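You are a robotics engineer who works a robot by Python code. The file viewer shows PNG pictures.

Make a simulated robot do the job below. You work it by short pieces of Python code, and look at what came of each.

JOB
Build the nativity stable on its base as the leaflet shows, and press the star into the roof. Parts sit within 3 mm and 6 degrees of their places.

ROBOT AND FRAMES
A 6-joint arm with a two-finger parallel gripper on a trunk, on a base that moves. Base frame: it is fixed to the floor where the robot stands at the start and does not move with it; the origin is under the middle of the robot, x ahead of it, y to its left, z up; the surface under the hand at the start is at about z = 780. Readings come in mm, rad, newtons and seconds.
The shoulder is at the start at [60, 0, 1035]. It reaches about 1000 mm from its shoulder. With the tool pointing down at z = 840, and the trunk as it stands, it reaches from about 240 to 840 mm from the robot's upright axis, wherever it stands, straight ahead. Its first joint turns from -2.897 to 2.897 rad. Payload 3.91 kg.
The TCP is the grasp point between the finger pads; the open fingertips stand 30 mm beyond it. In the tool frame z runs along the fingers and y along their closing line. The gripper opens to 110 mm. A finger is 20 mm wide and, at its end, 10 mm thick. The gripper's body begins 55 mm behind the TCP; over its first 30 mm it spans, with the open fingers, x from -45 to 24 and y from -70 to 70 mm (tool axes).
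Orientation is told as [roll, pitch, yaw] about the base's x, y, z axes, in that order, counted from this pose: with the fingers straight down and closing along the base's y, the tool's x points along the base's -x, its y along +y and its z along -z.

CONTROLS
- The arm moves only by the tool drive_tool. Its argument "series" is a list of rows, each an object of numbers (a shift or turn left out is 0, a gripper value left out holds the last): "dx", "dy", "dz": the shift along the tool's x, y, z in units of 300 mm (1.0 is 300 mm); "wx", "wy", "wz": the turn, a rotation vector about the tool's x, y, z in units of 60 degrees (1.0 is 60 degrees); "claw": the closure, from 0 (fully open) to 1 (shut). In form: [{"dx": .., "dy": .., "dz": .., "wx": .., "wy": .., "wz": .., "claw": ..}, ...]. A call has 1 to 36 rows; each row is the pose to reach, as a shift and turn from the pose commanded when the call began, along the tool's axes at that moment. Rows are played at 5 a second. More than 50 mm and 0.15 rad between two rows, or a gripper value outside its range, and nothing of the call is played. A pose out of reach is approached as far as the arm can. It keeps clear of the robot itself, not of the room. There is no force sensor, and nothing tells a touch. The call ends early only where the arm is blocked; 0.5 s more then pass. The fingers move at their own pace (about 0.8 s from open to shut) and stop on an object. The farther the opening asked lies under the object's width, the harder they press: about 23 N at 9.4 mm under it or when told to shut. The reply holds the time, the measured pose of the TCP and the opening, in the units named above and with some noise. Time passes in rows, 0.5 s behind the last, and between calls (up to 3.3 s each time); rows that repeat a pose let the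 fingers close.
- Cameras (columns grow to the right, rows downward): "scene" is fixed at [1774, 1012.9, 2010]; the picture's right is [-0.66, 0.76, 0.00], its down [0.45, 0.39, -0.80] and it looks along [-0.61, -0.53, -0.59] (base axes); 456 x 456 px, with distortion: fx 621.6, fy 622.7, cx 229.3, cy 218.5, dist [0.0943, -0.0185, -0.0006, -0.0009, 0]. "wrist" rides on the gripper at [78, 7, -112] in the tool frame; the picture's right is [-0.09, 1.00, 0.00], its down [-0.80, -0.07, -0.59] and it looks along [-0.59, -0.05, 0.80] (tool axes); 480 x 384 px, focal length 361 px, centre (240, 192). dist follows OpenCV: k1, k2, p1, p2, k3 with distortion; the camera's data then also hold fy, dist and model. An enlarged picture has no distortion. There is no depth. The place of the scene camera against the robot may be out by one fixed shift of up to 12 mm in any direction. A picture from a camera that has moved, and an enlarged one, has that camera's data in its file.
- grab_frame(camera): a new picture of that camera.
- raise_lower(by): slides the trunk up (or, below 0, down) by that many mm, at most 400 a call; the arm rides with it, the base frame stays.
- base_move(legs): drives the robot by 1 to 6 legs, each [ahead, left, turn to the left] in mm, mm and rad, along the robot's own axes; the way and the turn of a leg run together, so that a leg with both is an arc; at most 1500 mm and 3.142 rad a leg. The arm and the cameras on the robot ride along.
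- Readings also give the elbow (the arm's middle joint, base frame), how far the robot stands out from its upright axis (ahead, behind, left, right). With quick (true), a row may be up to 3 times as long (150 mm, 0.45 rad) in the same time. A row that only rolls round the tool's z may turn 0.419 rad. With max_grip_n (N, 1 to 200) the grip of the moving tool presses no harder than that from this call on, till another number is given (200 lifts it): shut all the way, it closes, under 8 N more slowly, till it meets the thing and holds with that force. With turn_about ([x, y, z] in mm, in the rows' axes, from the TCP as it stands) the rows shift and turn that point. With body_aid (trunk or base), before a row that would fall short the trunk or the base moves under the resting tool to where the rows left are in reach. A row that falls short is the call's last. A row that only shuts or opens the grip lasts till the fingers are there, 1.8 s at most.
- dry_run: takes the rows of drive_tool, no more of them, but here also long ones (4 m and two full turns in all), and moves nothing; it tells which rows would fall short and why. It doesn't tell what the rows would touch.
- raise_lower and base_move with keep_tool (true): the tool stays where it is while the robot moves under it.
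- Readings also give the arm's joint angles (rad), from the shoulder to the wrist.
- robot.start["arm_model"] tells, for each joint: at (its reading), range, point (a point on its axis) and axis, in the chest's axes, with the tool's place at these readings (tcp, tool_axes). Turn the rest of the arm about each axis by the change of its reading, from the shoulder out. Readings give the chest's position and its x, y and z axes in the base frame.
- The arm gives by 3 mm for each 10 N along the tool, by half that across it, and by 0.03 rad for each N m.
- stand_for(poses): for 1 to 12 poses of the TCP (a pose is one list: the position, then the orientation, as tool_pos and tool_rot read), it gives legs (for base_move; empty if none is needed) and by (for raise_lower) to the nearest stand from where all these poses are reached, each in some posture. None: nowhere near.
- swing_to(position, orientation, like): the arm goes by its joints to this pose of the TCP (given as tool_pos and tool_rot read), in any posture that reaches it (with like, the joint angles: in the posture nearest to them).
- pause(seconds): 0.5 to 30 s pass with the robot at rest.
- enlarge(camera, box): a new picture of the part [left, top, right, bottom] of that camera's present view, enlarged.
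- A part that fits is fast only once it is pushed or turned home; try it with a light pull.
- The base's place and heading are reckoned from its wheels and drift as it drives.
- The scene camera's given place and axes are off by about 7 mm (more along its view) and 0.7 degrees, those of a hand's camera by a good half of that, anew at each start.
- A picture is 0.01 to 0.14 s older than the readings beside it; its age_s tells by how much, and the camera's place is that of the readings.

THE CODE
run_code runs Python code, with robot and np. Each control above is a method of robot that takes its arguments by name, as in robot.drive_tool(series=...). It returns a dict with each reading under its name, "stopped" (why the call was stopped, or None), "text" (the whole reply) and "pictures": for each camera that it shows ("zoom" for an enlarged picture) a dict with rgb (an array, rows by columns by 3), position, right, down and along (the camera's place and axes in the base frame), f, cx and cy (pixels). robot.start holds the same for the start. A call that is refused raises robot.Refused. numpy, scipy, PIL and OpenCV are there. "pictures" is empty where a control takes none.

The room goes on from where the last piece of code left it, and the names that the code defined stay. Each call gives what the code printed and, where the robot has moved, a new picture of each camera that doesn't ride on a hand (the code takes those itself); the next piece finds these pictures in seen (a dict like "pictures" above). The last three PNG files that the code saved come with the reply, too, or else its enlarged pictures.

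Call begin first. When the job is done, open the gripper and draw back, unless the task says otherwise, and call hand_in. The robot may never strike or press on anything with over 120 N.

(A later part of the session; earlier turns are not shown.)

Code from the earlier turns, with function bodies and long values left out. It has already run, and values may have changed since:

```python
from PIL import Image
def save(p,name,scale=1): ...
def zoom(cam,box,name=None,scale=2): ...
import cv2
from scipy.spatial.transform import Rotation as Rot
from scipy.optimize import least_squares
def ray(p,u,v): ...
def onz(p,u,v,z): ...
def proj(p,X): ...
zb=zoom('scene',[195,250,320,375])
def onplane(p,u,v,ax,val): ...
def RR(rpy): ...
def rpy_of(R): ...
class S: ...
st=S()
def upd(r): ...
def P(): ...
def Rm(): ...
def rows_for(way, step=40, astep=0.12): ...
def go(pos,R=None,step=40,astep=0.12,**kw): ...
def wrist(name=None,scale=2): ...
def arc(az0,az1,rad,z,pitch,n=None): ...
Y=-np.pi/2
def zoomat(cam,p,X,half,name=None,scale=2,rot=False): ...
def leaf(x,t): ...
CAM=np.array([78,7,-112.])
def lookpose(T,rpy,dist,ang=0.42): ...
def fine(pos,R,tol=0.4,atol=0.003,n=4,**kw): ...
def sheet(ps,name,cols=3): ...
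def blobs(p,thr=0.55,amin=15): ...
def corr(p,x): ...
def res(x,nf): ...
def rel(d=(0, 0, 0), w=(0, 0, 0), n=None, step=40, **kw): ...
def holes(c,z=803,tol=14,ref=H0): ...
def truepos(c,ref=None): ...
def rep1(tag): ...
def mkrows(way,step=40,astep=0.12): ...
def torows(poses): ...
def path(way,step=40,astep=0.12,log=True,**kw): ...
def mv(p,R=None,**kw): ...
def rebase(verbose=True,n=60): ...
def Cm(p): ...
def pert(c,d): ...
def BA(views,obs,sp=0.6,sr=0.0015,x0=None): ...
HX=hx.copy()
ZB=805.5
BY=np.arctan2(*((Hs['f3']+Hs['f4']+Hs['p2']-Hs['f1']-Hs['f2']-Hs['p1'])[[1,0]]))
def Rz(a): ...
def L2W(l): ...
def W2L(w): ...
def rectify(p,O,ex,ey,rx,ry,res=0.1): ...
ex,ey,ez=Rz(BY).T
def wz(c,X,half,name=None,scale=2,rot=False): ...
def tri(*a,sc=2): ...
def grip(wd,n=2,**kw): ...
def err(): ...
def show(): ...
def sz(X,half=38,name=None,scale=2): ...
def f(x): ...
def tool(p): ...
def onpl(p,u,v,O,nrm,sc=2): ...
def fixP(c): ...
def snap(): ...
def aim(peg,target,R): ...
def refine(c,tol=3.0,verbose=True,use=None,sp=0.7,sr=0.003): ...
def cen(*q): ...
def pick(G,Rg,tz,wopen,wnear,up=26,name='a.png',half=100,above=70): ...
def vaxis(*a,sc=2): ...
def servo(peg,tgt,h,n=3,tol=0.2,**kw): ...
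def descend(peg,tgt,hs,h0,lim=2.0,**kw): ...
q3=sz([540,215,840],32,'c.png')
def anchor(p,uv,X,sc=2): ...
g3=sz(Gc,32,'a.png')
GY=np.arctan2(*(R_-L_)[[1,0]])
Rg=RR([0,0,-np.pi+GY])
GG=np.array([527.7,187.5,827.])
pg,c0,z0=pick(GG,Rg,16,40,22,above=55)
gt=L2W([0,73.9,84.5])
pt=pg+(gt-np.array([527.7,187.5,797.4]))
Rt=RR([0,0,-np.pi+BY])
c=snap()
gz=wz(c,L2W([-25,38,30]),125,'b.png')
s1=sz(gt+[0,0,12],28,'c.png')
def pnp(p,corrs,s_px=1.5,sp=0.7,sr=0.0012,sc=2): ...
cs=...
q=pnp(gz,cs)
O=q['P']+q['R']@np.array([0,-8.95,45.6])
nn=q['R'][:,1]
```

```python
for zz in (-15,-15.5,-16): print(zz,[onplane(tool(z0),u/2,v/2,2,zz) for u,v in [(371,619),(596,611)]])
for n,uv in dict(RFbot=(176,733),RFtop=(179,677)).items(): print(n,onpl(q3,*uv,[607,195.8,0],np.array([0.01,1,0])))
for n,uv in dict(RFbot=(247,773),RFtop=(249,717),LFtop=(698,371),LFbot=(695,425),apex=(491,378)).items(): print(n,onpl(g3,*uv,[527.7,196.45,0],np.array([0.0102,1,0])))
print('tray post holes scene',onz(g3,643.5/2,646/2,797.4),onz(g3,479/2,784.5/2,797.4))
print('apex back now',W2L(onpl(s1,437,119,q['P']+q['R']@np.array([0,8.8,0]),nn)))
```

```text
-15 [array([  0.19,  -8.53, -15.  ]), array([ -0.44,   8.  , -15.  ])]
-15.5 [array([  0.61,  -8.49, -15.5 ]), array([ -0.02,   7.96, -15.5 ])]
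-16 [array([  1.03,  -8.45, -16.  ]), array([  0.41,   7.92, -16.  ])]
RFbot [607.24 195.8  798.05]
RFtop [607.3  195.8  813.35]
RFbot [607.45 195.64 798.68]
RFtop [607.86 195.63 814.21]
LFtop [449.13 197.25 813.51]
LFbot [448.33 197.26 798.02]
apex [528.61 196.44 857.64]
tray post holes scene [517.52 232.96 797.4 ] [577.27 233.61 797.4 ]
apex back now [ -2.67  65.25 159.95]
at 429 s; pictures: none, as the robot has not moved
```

```python
def overlay(p,segs,name,scale=2,col=(255,0,255)):
    im=np.array(Image.fromarray(p['rgb']).resize((p['rgb'].shape[1]*scale,p['rgb'].shape[0]*scale),Image.LANCZOS))
    for sg in segs:
        uv=(proj(p,np.array(sg))*scale-0.5)*16; cv2.polylines(im,[uv.round().astype(np.int32)],False,col,1,cv2.LINE_AA,4)
    Image.fromarray(im).save(name)
def T_(q,pts): return [q['P']+q['R']@np.array(x,float) for x in pts]
gab=[[(79.2,y,45.6),(79.2,y,30),(0,y,-15.3),(-79.2,y,30),(-79.2,y,45.6),(79.2,y,45.6)] for y in(-9,9)]
fin=[[(10,-9.3,-20),(10,-9.3,30),(10,-19,30),(-10,-19,30),(-10,-19,10)],[(24,-70,-55),(24,70,-55),(24,70,-75)],[(24,-70,-55),(24,-70,-75),(-24,-70,-75),(-24,-70,-55)]]
posts=[[L2W([xx+7.8*np.cos(t),73.9+7.8*np.sin(t),84.5]) for t in np.linspace(0,6.3,30)] for xx in(-65.9,65.9)]
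overlay(s1,[T_(q,g) for g in gab+fin]+posts,'a.png')
gz2=wz(q,q['P']+q['R']@np.array([5,0,-5]),70,'b.png')
```

```text
at 429 s; pictures: a.png, b.png
```

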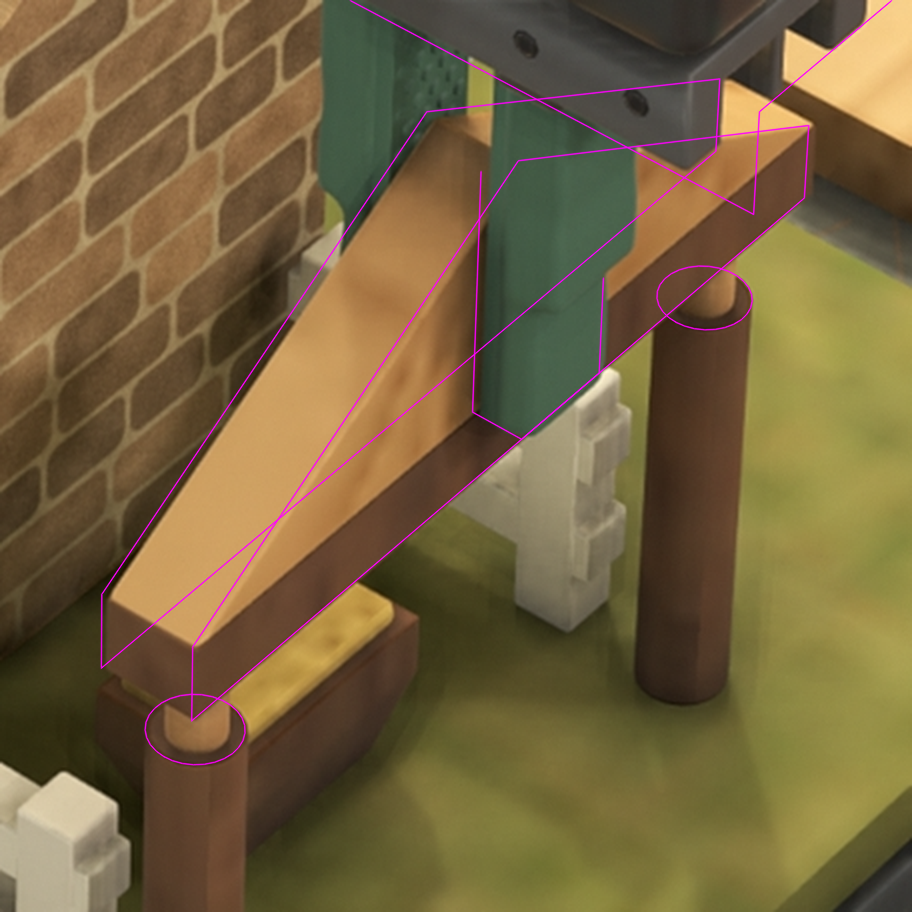

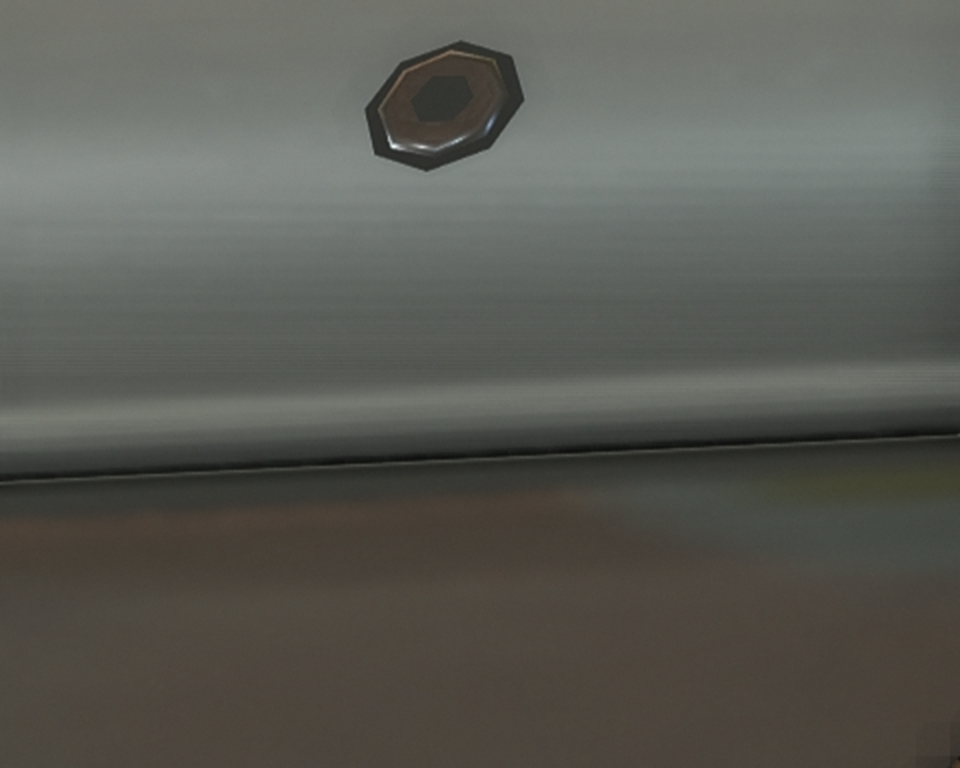

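```python
mv(st.cp+[1.5,-0.7,-3],step=3); show()
c=snap(); gz=wz(c,L2W([-25,38,30]),125,'b.png'); s1=sz(gt+[0,0,12],28)
Q=dict(P=L2W([0,73.9,144.7]),R=Rt); overlay(s1,[T_(Q,g) for g in gab]+posts,'a.png')
```

```text
cmd [817.98 301.07 950.6 ] err [-0.28 -0.27  0.5 ] roterr [ 0.98  1.02 -3.1 ] w 18.0 j [-0.59, 0.527, 0.0, 1.765, 0.0, 0.852, 2.145]
at 430 s; pictures: scene, b.png, a.png
```

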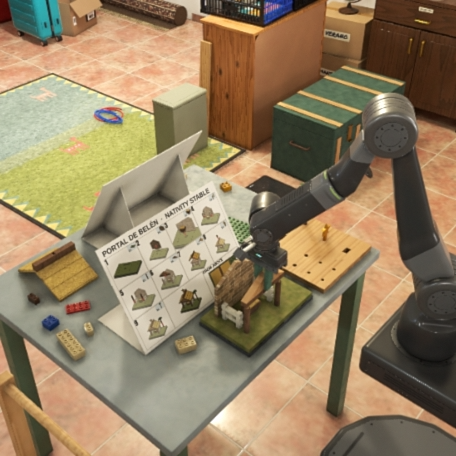

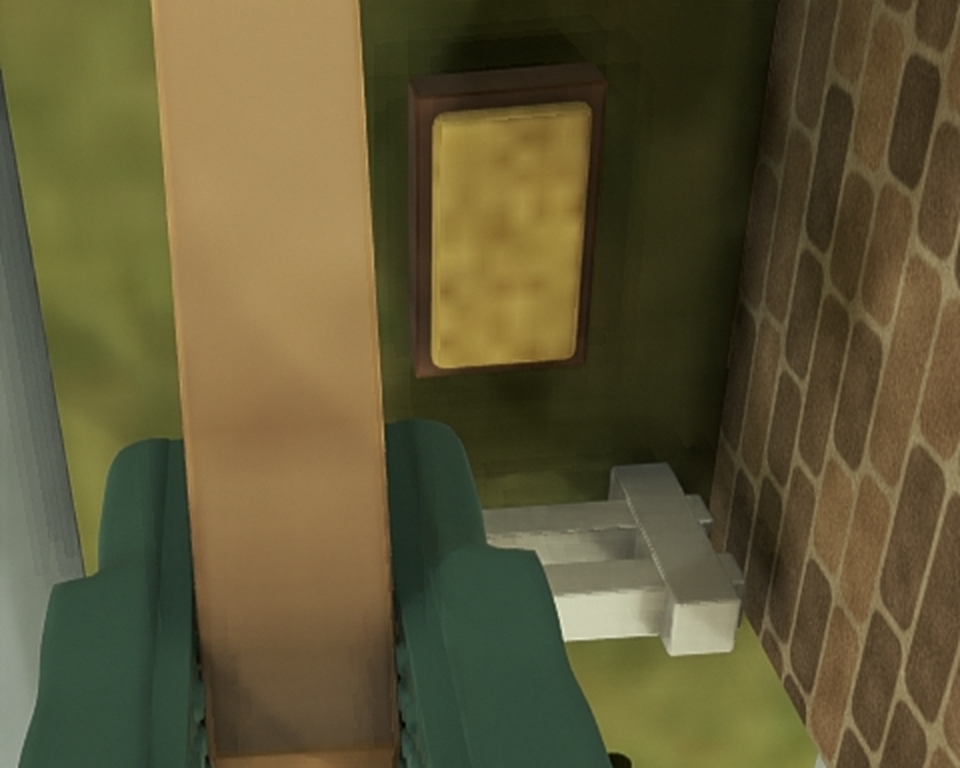

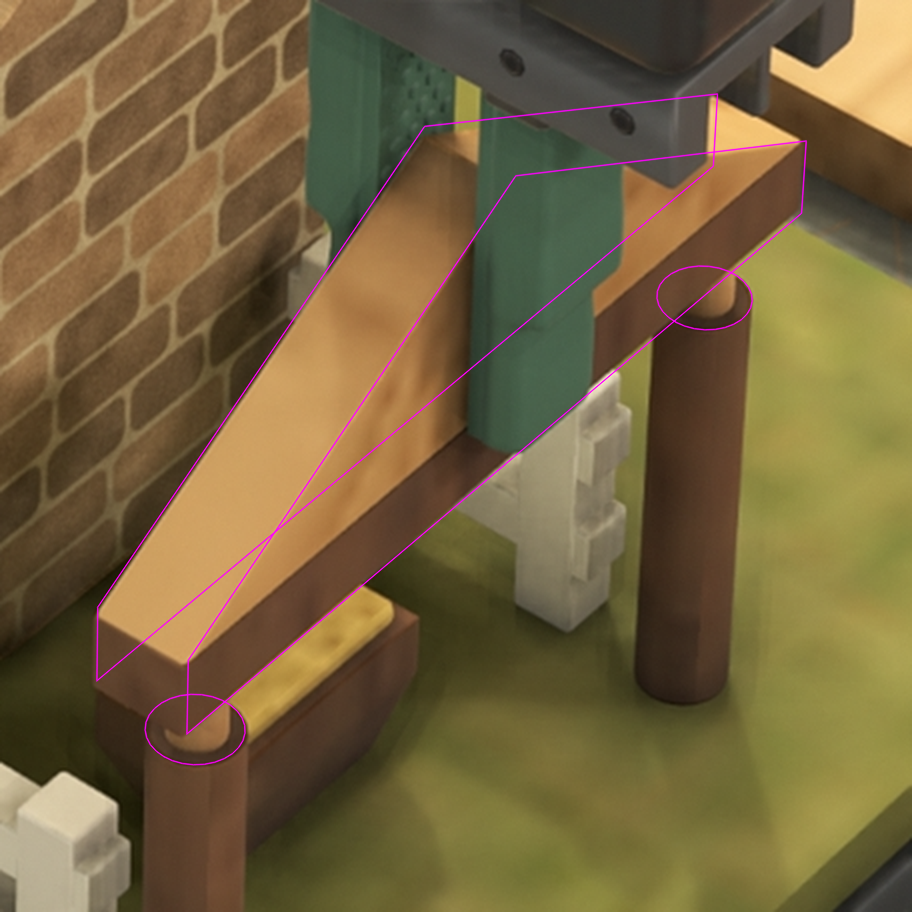

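```python
def down(a,hs,lim=2.2,step=1.1):
    for h in hs:
        mv(a+[0,0,h],step=step); c=snap(); e=(c['P']+P())/2-st.cp
        print('  h',h,'lag',e,'rot',Rot.from_matrix(Rm()@st.cR.T).as_rotvec()*1000,'w',st.r['gripper_width'])
        if e[2]>lim: break
    return h
a=st.cp+[-0.1,0.25,-15]
h=down(a,[12,10,8,6,3,0,-2,-4])
s1=sz(gt+[0,0,12],28); Q=dict(P=L2W([0,73.9,130.1]),R=Rt); overlay(s1,[T_(Q,g) for g in gab],'a.png')
```

```text
h 12 lag [ 0.57  0.02 -0.96] rot [ 1.    0.02 -3.1 ] w 18.0
  h 10 lag [-0.16 -0.93 -0.41] rot [ 1.    0.02 -3.1 ] w 18.0
  h 8 lag [ 0.17 -0.38 -0.68] rot [ 1.    0.02 -3.1 ] w 18.0
  h 6 lag [-0.28 -0.02 -0.1 ] rot [ 1.    0.02 -3.1 ] w 18.0
  h 3 lag [-0.6   0.81 -0.96] rot [ 1.    0.02 -3.1 ] w 18.0
  h 0 lag [-0.96 -0.26 -1.04] rot [ 1.03 -1.98 -3.1 ] w 18.0
  h -2 lag [-0.84 -0.15  0.76] rot [ 2.05 -2.97 -1.1 ] w 18.0
  h -4 lag [-0.81 -0.27  3.4 ] rot [ 0.05 -3.   -1.1 ] w 18.0
at 436 s; pictures: scene, a.png
```

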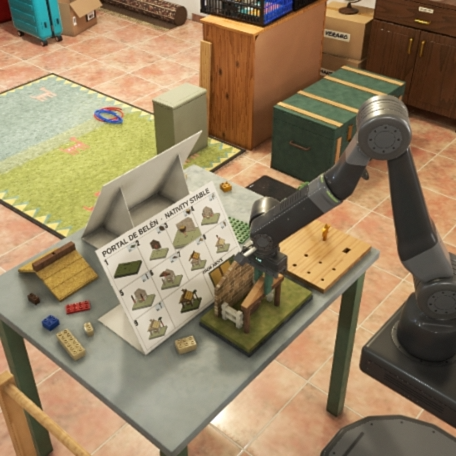

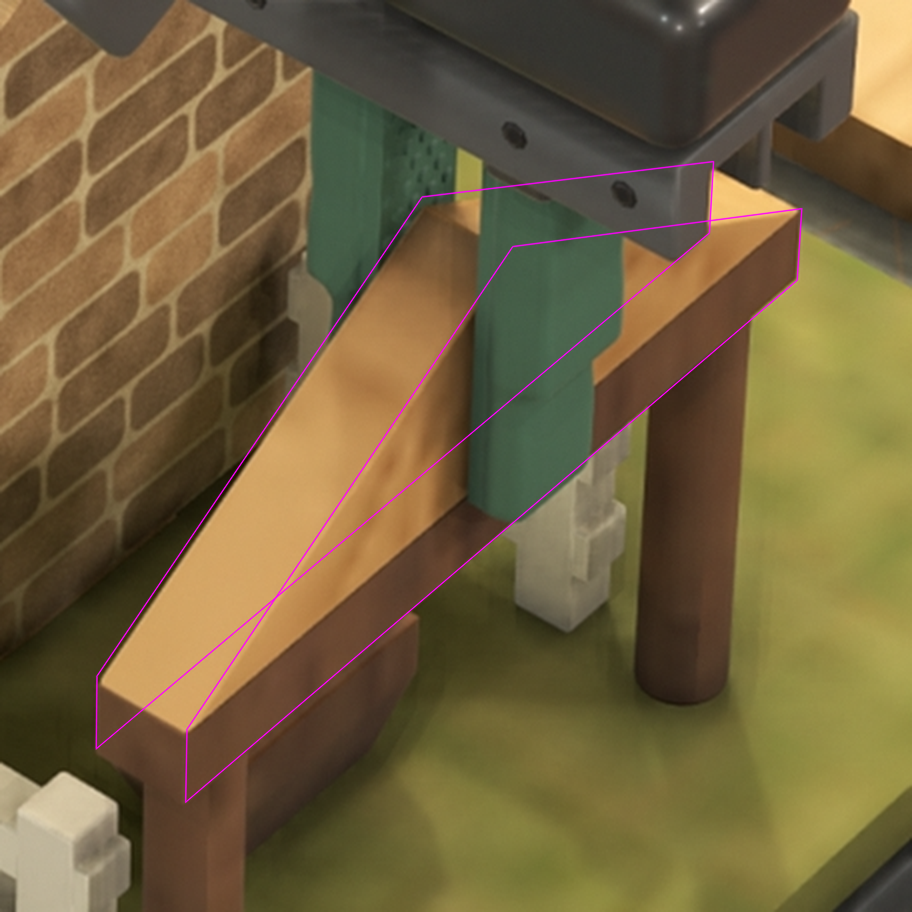

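```python
mv(a+[-0.3,0,-0.8],step=2); print(grip(40)); mv(st.cp+[0,0,70],step=10); mv([800,310,1060],[0,0,-2.3]); grip(110,n=1)
p=lookpose(L2W([-40,30,60]),[0,0.1,Y],380,0.42); mv(p,[0,0.1,Y]); c=snap(); save(c,'a.png',2); ref_base=c
tv=[]
for T0,rpy,d in [([540,270,797],[0,0,Y],330),([560,270,797],[0,0.3,Y],330),([540,270,797],[0.2,0,Y-0.4],340),([580,270,797],[0,0.1,Y+0.3],350),([600,270,797],[0,-0.2,Y],380),([600,270,797],[0,0.2,Y],400)]:
    p=lookpose(T0,rpy,d,0.42); mv(p,rpy); tv.append(snap()); print(p)
sheet([c['rgb'][:270] for c in tv],'b.png')
st_scene=sz(L2W([0,30,80]),48,'c.png')
```

```text
39.4
[542.9  326.56 986.32]
[562.9  268.09 994.58]
[530.19 339.98 992.13]
[ 570.44  312.75 1010.  ]
[ 604.4  392.1 1012. ]
[ 605.   303.1 1062.1]
at 454 s; pictures: scene, a.png, b.png, c.png
```

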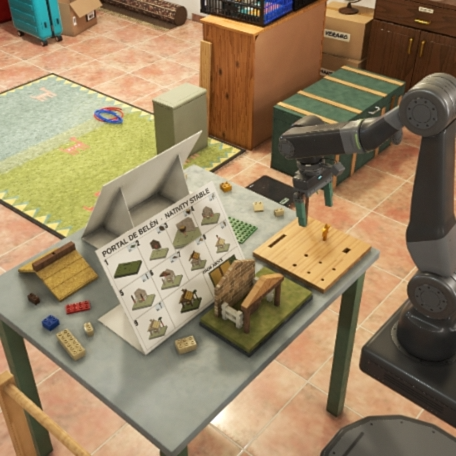

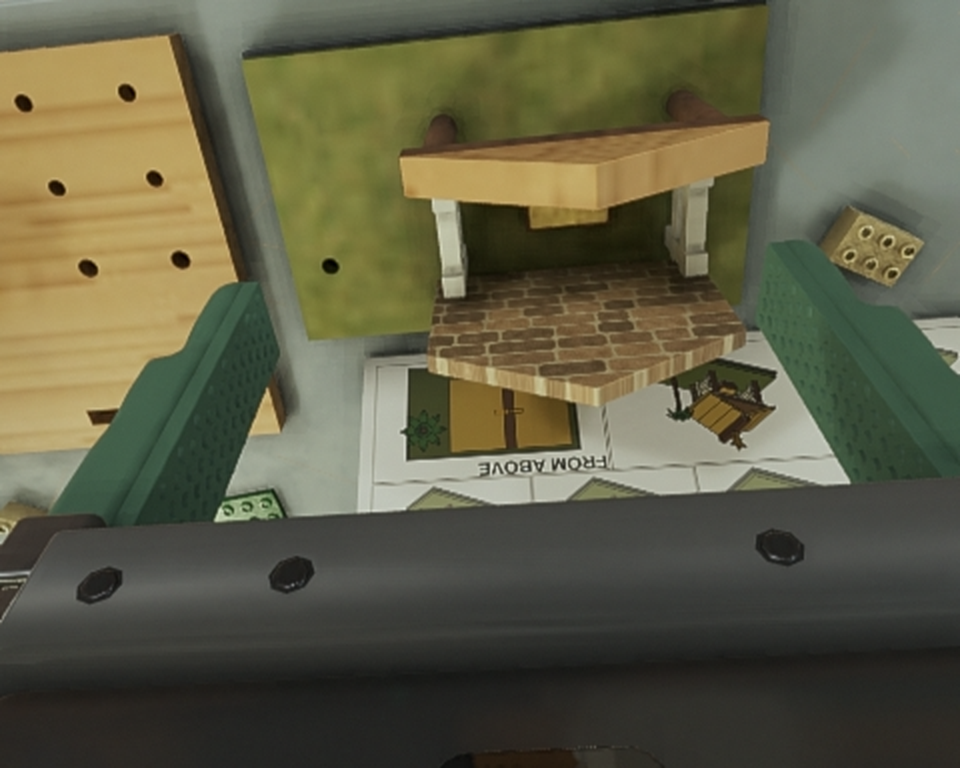

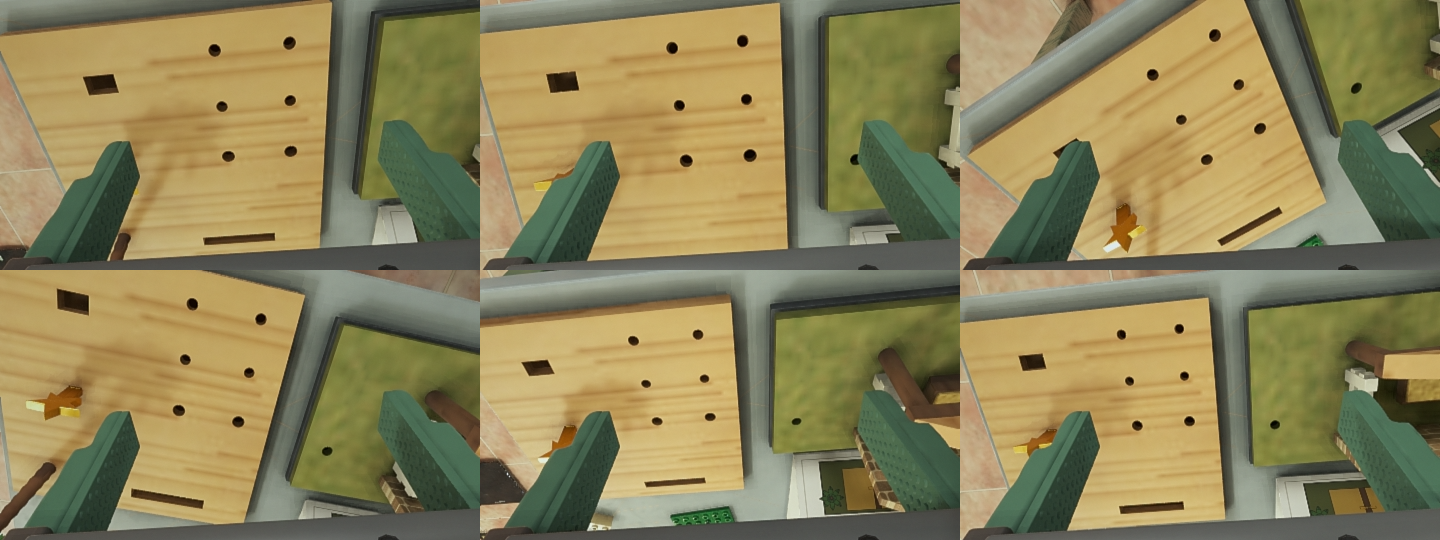

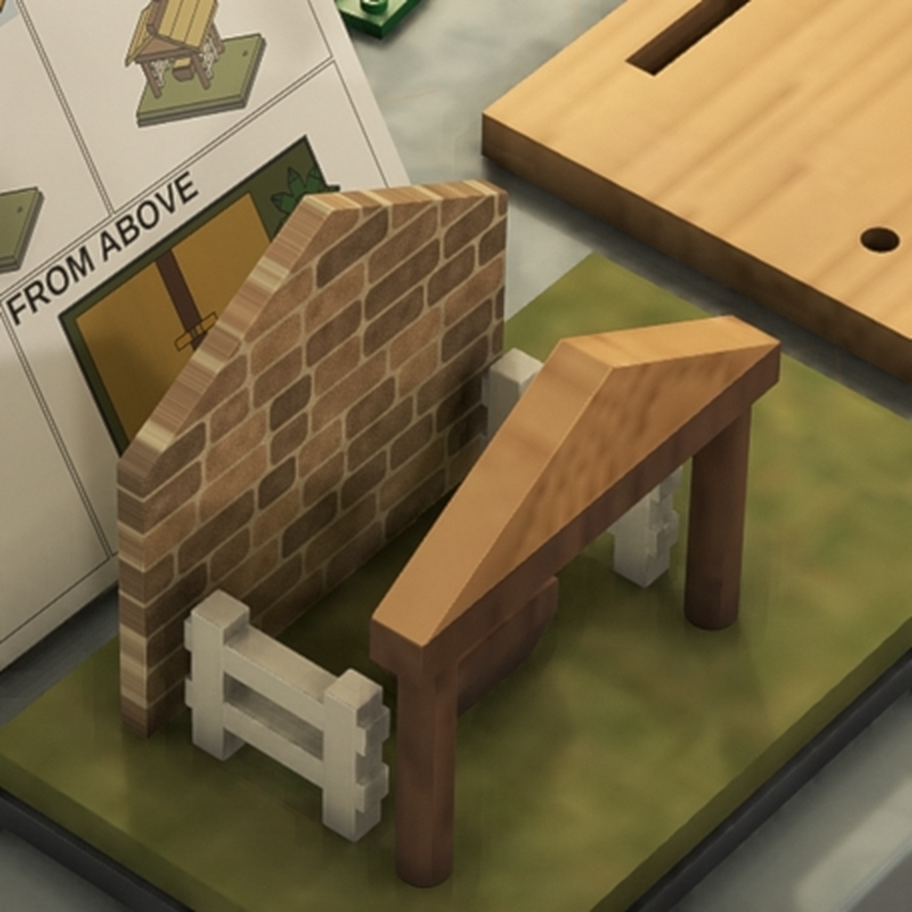

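```python
TH0=dict(a1=(516.5,332),a2=(517,284),b1=(576.3,332.7),b2=(576.8,284.7),pa=(517.5,233),pb=(577.4,233.7))
acc={k:[] for k in TH0}
for c in tv+[ref_base]:
    B=blobs(c,0.62); W=np.array([onz(c,b[0],b[1],797.4) for b in B])
    for k,h in TH0.items():
        d=np.linalg.norm(W[:,:2]-h,axis=1); i=d.argmin()
        if d[i]<3: acc[k].append(W[i])
TH={k:np.mean(v,0) for k,v in acc.items()}; print({k:(TH[k],len(acc[k])) for k in TH})
print('base corners',[W2L(onz(ref_base,u/2,v/2,ZB)) for u,v in [(243,58),(309,340),(767,6)]],[W2L(onz(zb,u/2,v/2,ZB)) for u,v in []])
Hm=cv2.getPerspectiveTransform(np.float32([(412,435),(710,219),(808,452),(518,675)]),np.float32([(0,0),(1,0),(1,1),(0,1)]))
print('plan (fractions)',cv2.perspectiveTransform(np.float32([[(432,439),(643,287),(719,467),(513,624),(578,454),(710,311)]]),Hm)[0].round(4).tolist())
zq=sz(L2W([-30,35,0]),66,'a.png')
mv([641,320,1230],[0,0,Y]); 
r=upd(robot.base_move(legs=[[0,-680,0]])); print(r['robot x, y, heading'],r['stopped'])
```

```text
{'a1': (array([516.  , 332.16, 797.4 ]), 7), 'a2': (array([516.59, 284.19, 797.4 ]), 7), 'b1': (array([575.99, 332.92, 797.4 ]), 7), 'b2': (array([576.59, 284.91, 797.4 ]), 7), 'pa': (array([517.18, 233.22, 797.4 ]), 7), 'pb': (array([577.17, 233.95, 797.4 ]), 7)}
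base corners [array([-168.27,  120.8 ,    0.  ]), array([-169.39,  -49.53,    0.  ]), array([108.94, 119.29,   0.  ])] []
plan (fractions) [[0.044599998742341995, 0.05779999867081642], [0.7461000084877014, 0.0625], [0.7444000244140625, 0.82669997215271], [0.043299999088048935, 0.8271999955177307], [0.3928999900817871, 0.4438000023365021], [0.8963000178337097, 0.2987000048160553]]
[-36.3, 743.8, -1.582] None
at 459 s; pictures: scene, a.png
```

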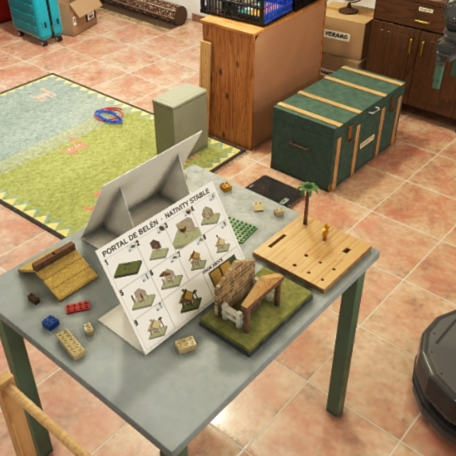

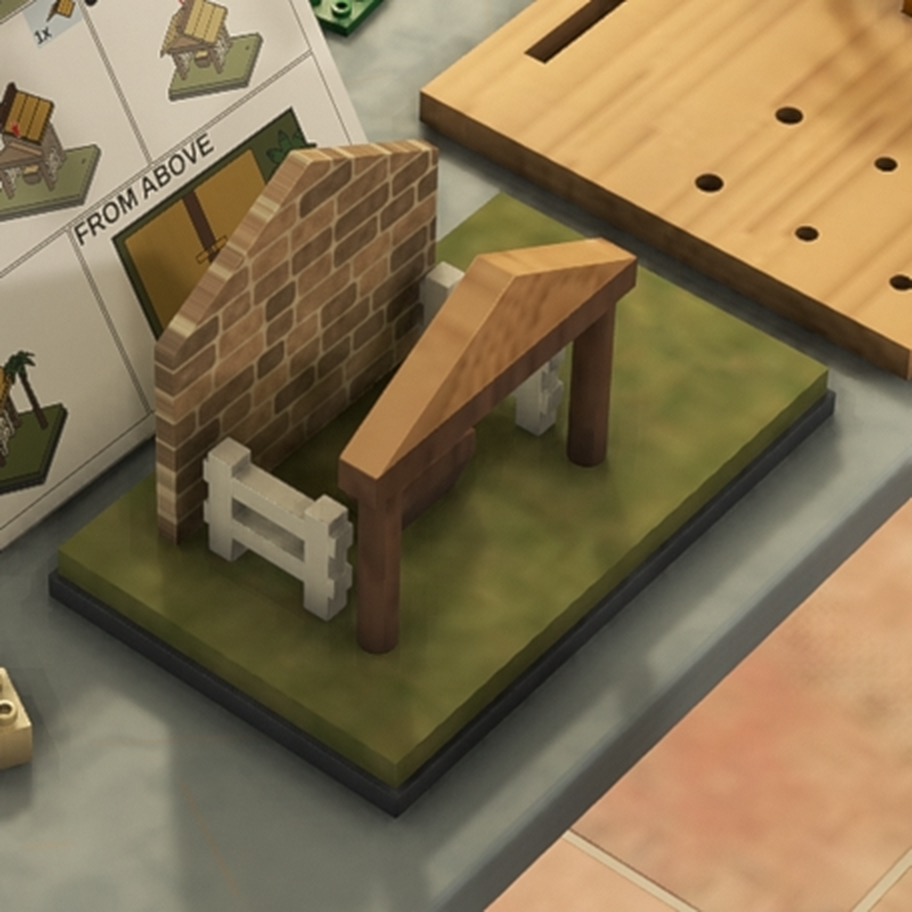

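```python
def drive_to(x,y,h,turn_last=True):
    X,Yy,Hh=st.r['robot x, y, heading']; d=Rz(-Hh)[:2,:2]@np.array([x-X,y-Yy]); dh=(h-Hh+np.pi)%(2*np.pi)-np.pi
    legs=[]; n=int(np.ceil(np.linalg.norm(d)/1400))
    if np.linalg.norm(d)>1: legs+=[[float(d[0]/n),float(d[1]/n),0.0]]*n
    if abs(dh)>0.004: legs.append([0.0,0.0,float(dh)])
    r=upd(robot.base_move(legs=legs)); print(r['robot x, y, heading'],r['stopped']); return r
def reinit():
    c=fixP(corr(wrist(),HX)); st.cp=(P()+c['P'])/2; st.cR=Rm(); st.log=[]
drive_to(-40,-780,0); drive_to(1030,-780,np.pi/2); reinit(); show()
c=snap(); save(c,'a.png',2)
```

```text
[-50.0, -789.5, -0.026] None
[1056.8, -793.5, 1.565] None
cmd [1060.84 -371.55 1228.35] err [-0.14 -0.15  0.25] roterr [0. 0. 0.] w 110.0 j [-0.178, 0.096, 0.0, 1.429, 0.002, 1.618, 0.176]
at 480 s; pictures: scene, a.png
```

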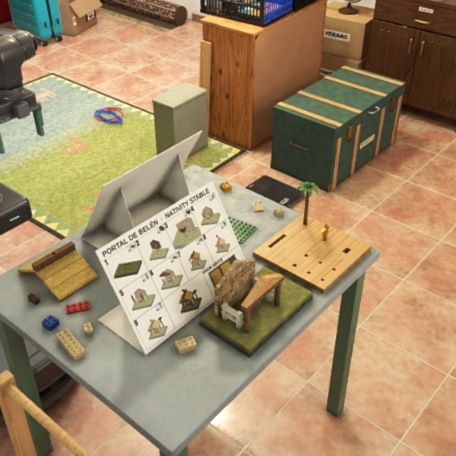

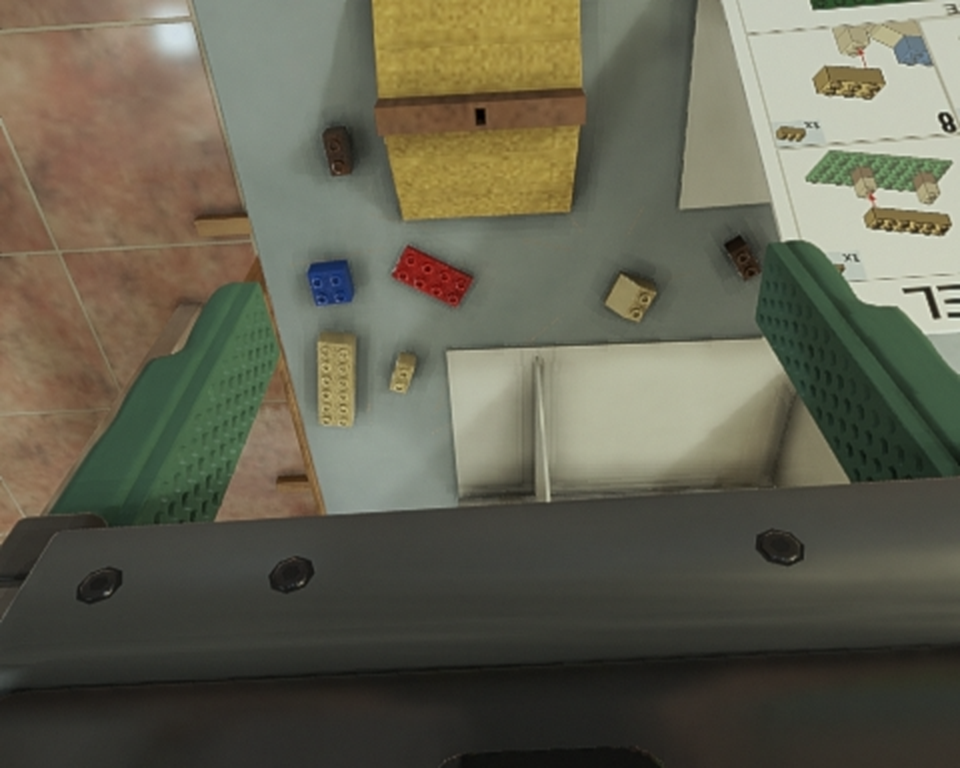

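```python
print(onz(c,480/2,116/2,865),onz(c,722/2,5/2,1000))
Rc=onz(c,480/2,116/2,865); Y2=np.pi/2
p=lookpose(Rc-[0,0,20],[0,0.35,Y2],350,0.4); print(p); mv(p,[0,0.35,Y2]); r1=snap(); r1=wz(r1,Rc-[0,0,20],160,'a.png')
p=lookpose(Rc-[0,0,20],[0,-0.2,np.pi-0.1],340,0.42); print(p); path([(p+[0,0,40],[0,0,2.4]),(p,[0,-0.2,np.pi-0.1])]); show(); r2=snap(); r2=wz(r2,Rc-[0,0,20],160,'b.png')
```

```text
[1072.4  -318.25  865.  ] [ 963.43 -393.58 1000.  ]
[1068.9  -300.87 1062.61]
[1170.44 -331.3  1027.45]
cmd [1170.44 -331.3  1027.45] err [-1.34 -0.7  -1.15] roterr [-4.87  0.5  -2.6 ] w 110.0 j [0.213, 0.412, 0.0, 1.627, 0.218, 1.138, -1.778]
at 485 s; pictures: scene, a.png, b.png
```

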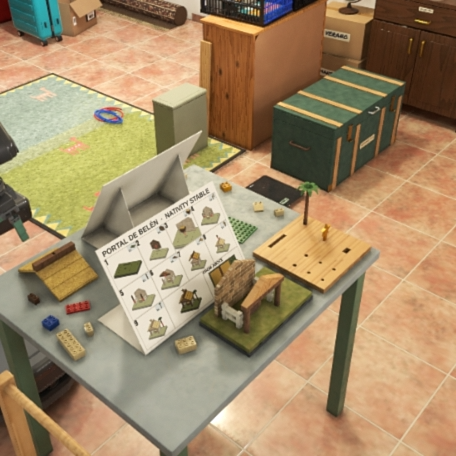

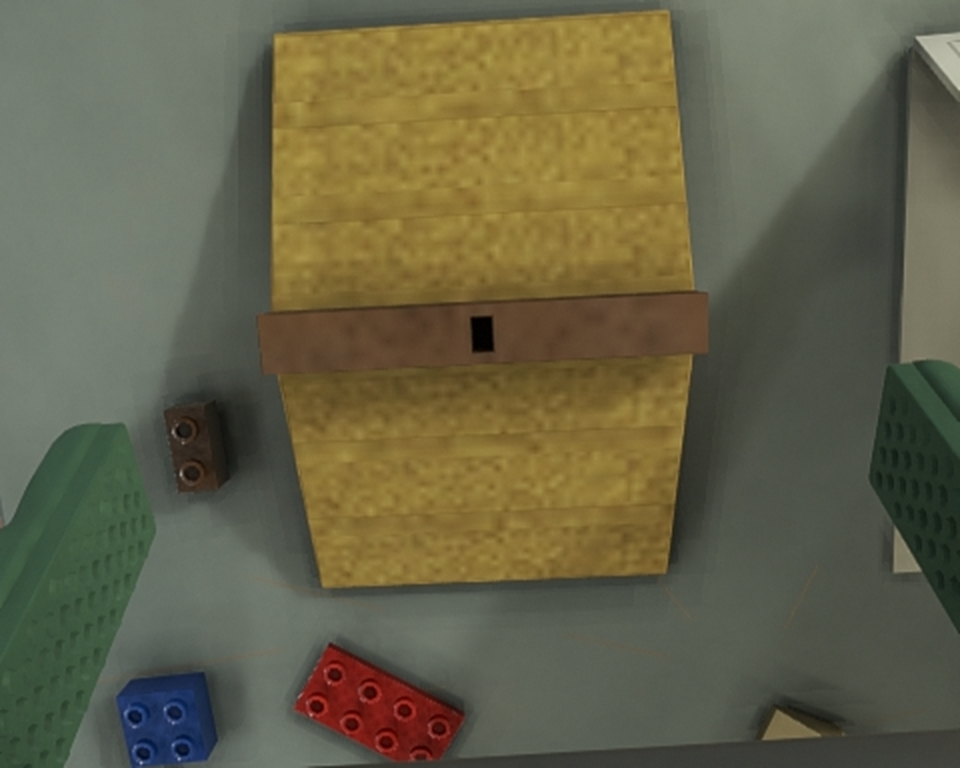

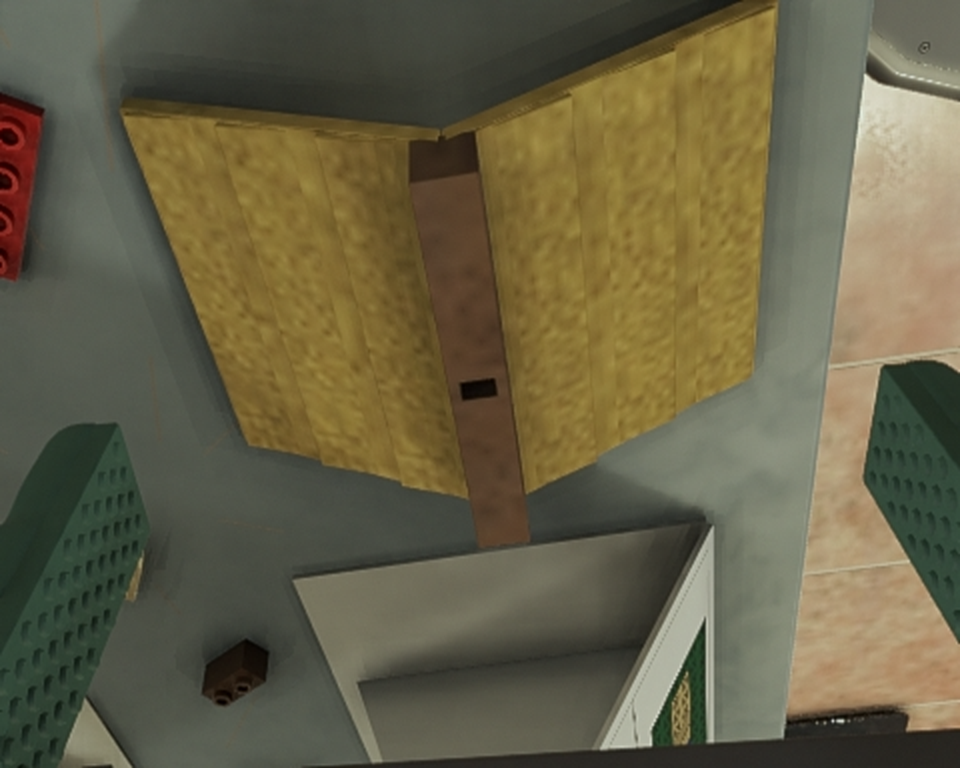

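```python
RP={}
for n,a_,b_ in [('pm',(257,314),(480,172)),('pp',(264,374),(410,182)),('mm',(709,293),(530,541)),('mp',(708,352),(478,548)),('hole',(482.5,334),(478.5,389)),('e_pp',(322,588),(122,114)),('e_mp',(667,573),(249,445)),('e_mm',(668,11),(752,377)),('e_pm',(274,35),(778,3)),('foot',(277,374),(410,141))]:
    X,e=tri((r1,a_),(r2,b_)); RP[n]=X; print(n,X,e)
Rc=np.mean([RP[k] for k in('pm','pp','mm','mp')],0); dv=RP['pm']+RP['pp']-RP['mm']-RP['mp']; RY=np.arctan2(dv[1],dv[0]); print(Rc,RY,np.linalg.norm(dv)/2)
print('hole size',np.linalg.norm(onz(r1,471/2,317/2,Rc[2])-onz(r1,493/2,316/2,Rc[2])),np.linalg.norm(onz(r1,471/2,317/2,Rc[2])-onz(r1,472/2,353/2,Rc[2])))
# low look under the roof from its +x end
Tq=Rc+[30,0,-50]; rp=[0,-0.95,np.pi+RY]; p=lookpose(Tq,rp,300,0.38); print(p,p+RR(rp)@CAM,p-RR(rp)[:,2]*260)
print(robot.dry_run(series=torows(mkrows([(p,rp)])))['text'])
```

```text
pm [1138.8  -329.41  863.94] [0.38 0.38]
pp [1139.21 -311.53  863.1 ] [0.29 0.29]
mm [1003.45 -324.38  862.8 ] [0.59 0.59]
mp [1004.13 -306.78  863.17] [0.95 0.95]
hole [1071.54 -317.91  863.29] [0.56 0.56]
e_pp [1141.88 -222.11  793.19] [0.01 0.01]
e_mp [1007.58 -217.75  792.55] [0.34 0.34]
e_mm [1001.95 -413.89  793.47] [1.1 1.1]
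e_pm [1135.49 -418.6   792.61] [0.71 0.71]
foot [1139.41 -310.46  841.53] [0.74 0.74]
[1071.4  -318.02  863.25] -0.03613207006372045 135.30269684960942
hole size 6.6159584809731875 10.64169749245111
[1256.1  -325.62  883.09] [1392.23 -337.54  884.79] [1467.45 -333.26 1034.33]
every row is in reach
at 485 s; pictures: scene
```

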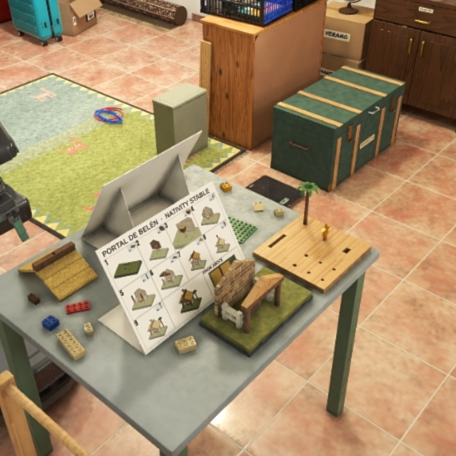

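```python
Rg=RR([0,0,np.pi+RY]); mv([Rc[0]+10,Rc[1],1000],Rg); grip(36,n=1)
mv([Rc[0],Rc[1],915],step=20); c=snap(); save(c,'a.png',2)
print('ridge in tool',c['R'].T@(Rc-c['P']),proj(c,Rc)*2)
```

```text
ridge in tool [-0.44 -0.82 51.08] [[505.46 261.46]]
at 489 s; pictures: scene, a.png
```

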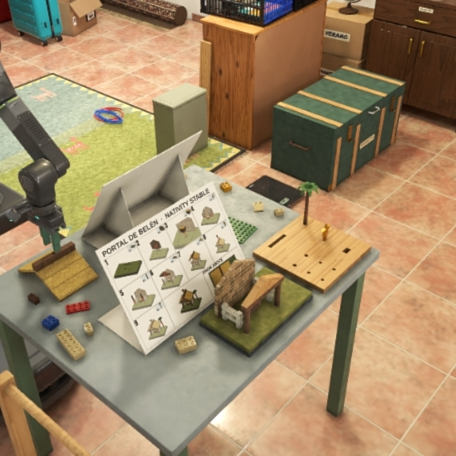

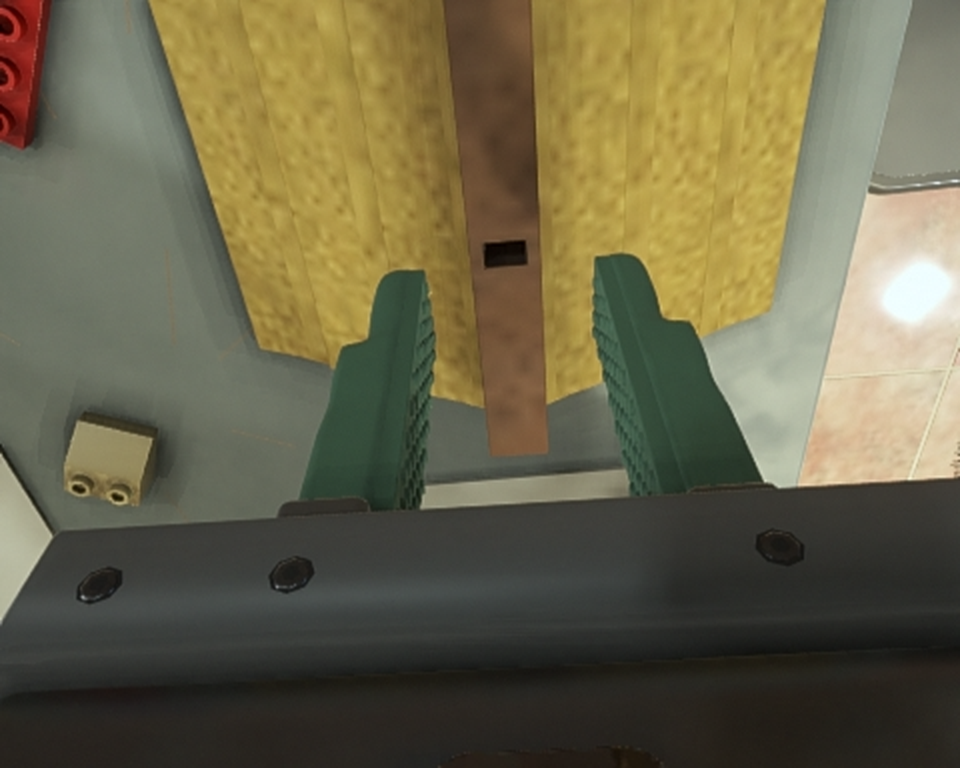

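```python
t_=tool(c); hz=51.3
hh=onplane(t_,505/2,253.5/2,2,hz); e1=onplane(t_,490/2,455/2,2,hz); e2=onplane(t_,548/2,453/2,2,hz); n1=onplane(t_,444/2,1,2,hz); n2=onplane(t_,532/2,1,2,hz)
print(hh,e1,e2,n1,n2)
pg=st.cp+st.cR@np.array([hh[0]-0.3,hh[1],0]); pg[2]=875.5
mv(pg,step=6); show(); print(grip(23)); print(grip(0,n=4)); show(); rg=snap(); save(rg,'a.png',2)
mv(st.cp+[0,0,20],step=4); show(); mv(st.cp+[0,0,60],step=12); rl=snap(); save(rl,'b.png',2); print(st.r['gripper_width'])
sz([1065,-273,900],50,'c.png');
```

```text
[ 1.65 -0.79 51.3 ] [-64.99  -9.59  51.3 ] [-65.66   8.01  51.3 ] [58.57 -9.6  51.3 ] [57.07  8.22 51.3 ]
cmd [1072.77 -317.28  875.5 ] err [-1.27 -0.02 -1.2 ] roterr [0.03 1.   2.54] w 35.7 j [-0.129, 0.682, 0.0, 1.819, 0.003, 0.639, -1.414]
22.8
17.4
cmd [1072.77 -317.28  875.5 ] err [-1.47  0.28 -0.9 ] roterr [-3.89  3.14  1.55] w 17.4 j [-0.129, 0.684, 0.0, 1.815, 0.003, 0.642, -1.414]
cmd [1072.77 -317.28  895.5 ] err [-0.57 -0.02 -0.6 ] roterr [-3.89  3.14  1.55] w 17.4 j [-0.127, 0.639, 0.0, 1.806, 0.003, 0.698, -1.414]
17.4
at 496 s; pictures: scene, a.png, b.png, c.png
```

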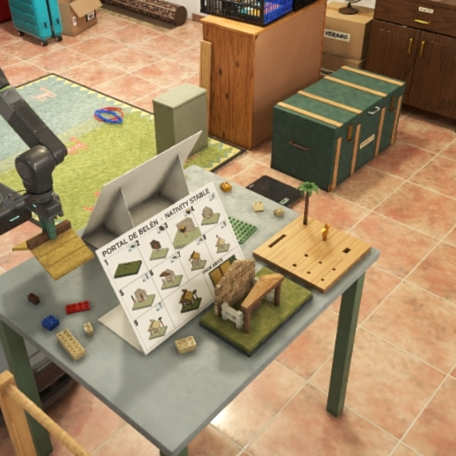

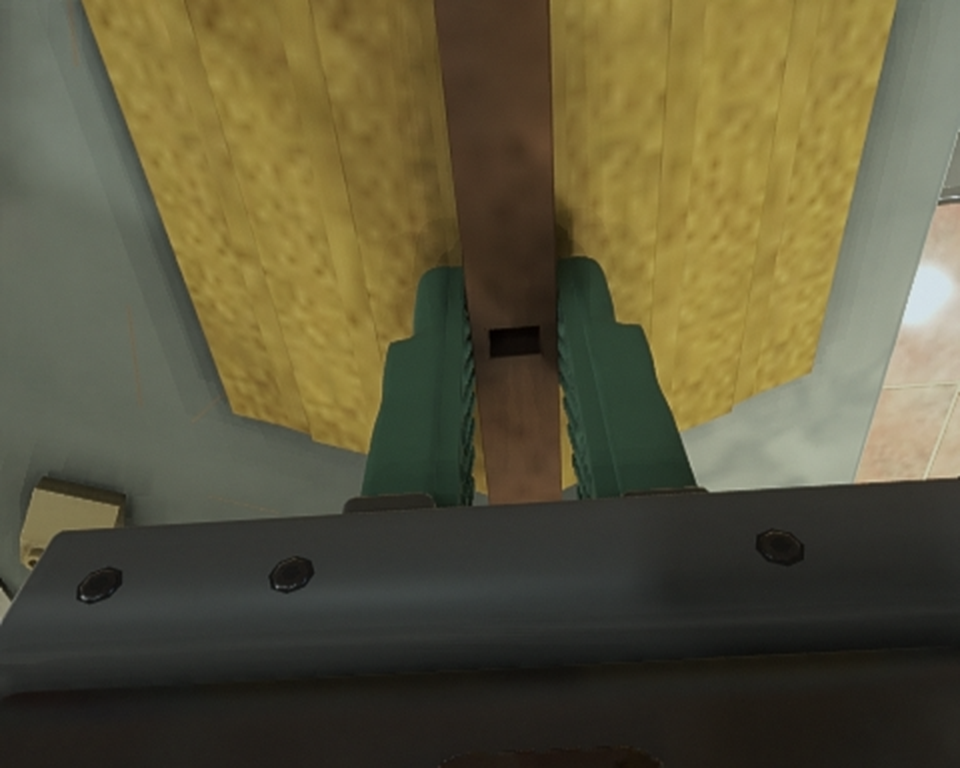

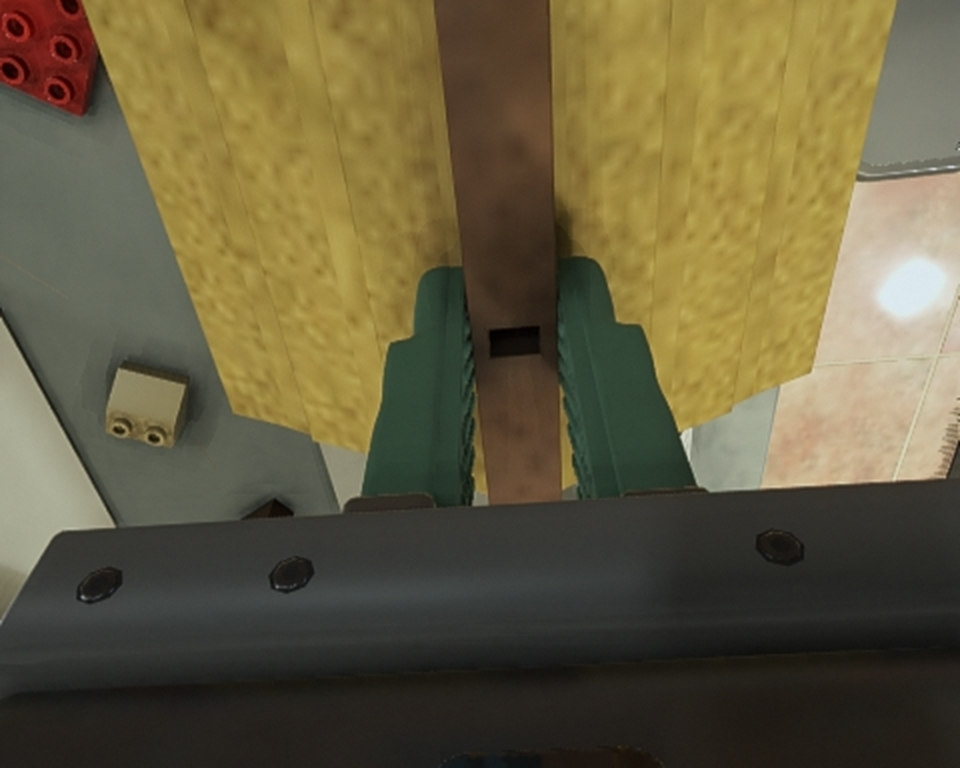

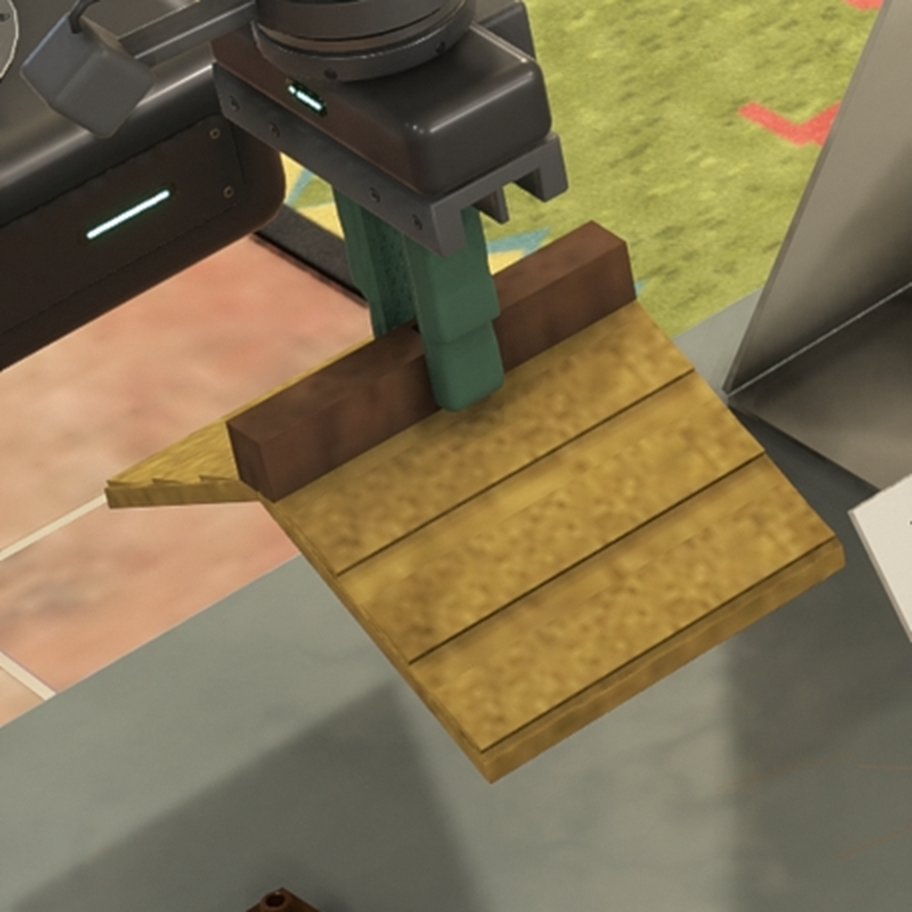

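```python
path([([st.cp[0]+15,st.cp[1]-20,1150],None),([1075,-372,1250],None),([1060,-372,1250],[0,0,Y2])],step=25,astep=0.1); show()
drive_to(1056.8,-793.5,0); drive_to(-80,-800,0); drive_to(-60,0,0); reinit(); show()
c=snap(); save(c,'a.png',2)
```

```text
cmd [1060. -372. 1250.] err [ 0.  -1.1 -0.8] roterr [ 2.  -1.  -1.8] w 17.4 j [-0.183, 0.087, 0.0, 1.375, 0.0, 1.676, 0.182]
[1057.1, -790.6, -0.004] None
[-109.3, -796.4, -0.008] None
[-51.6, 6.8, -0.011] None
cmd [ 365.89    3.45 1249.39] err [0.11 0.25 0.11] roterr [0. 0. 0.] w 17.4 j [-0.183, 0.089, 0.0, 1.377, 0.0, 1.674, 0.18]
at 516 s; pictures: scene, a.png
```

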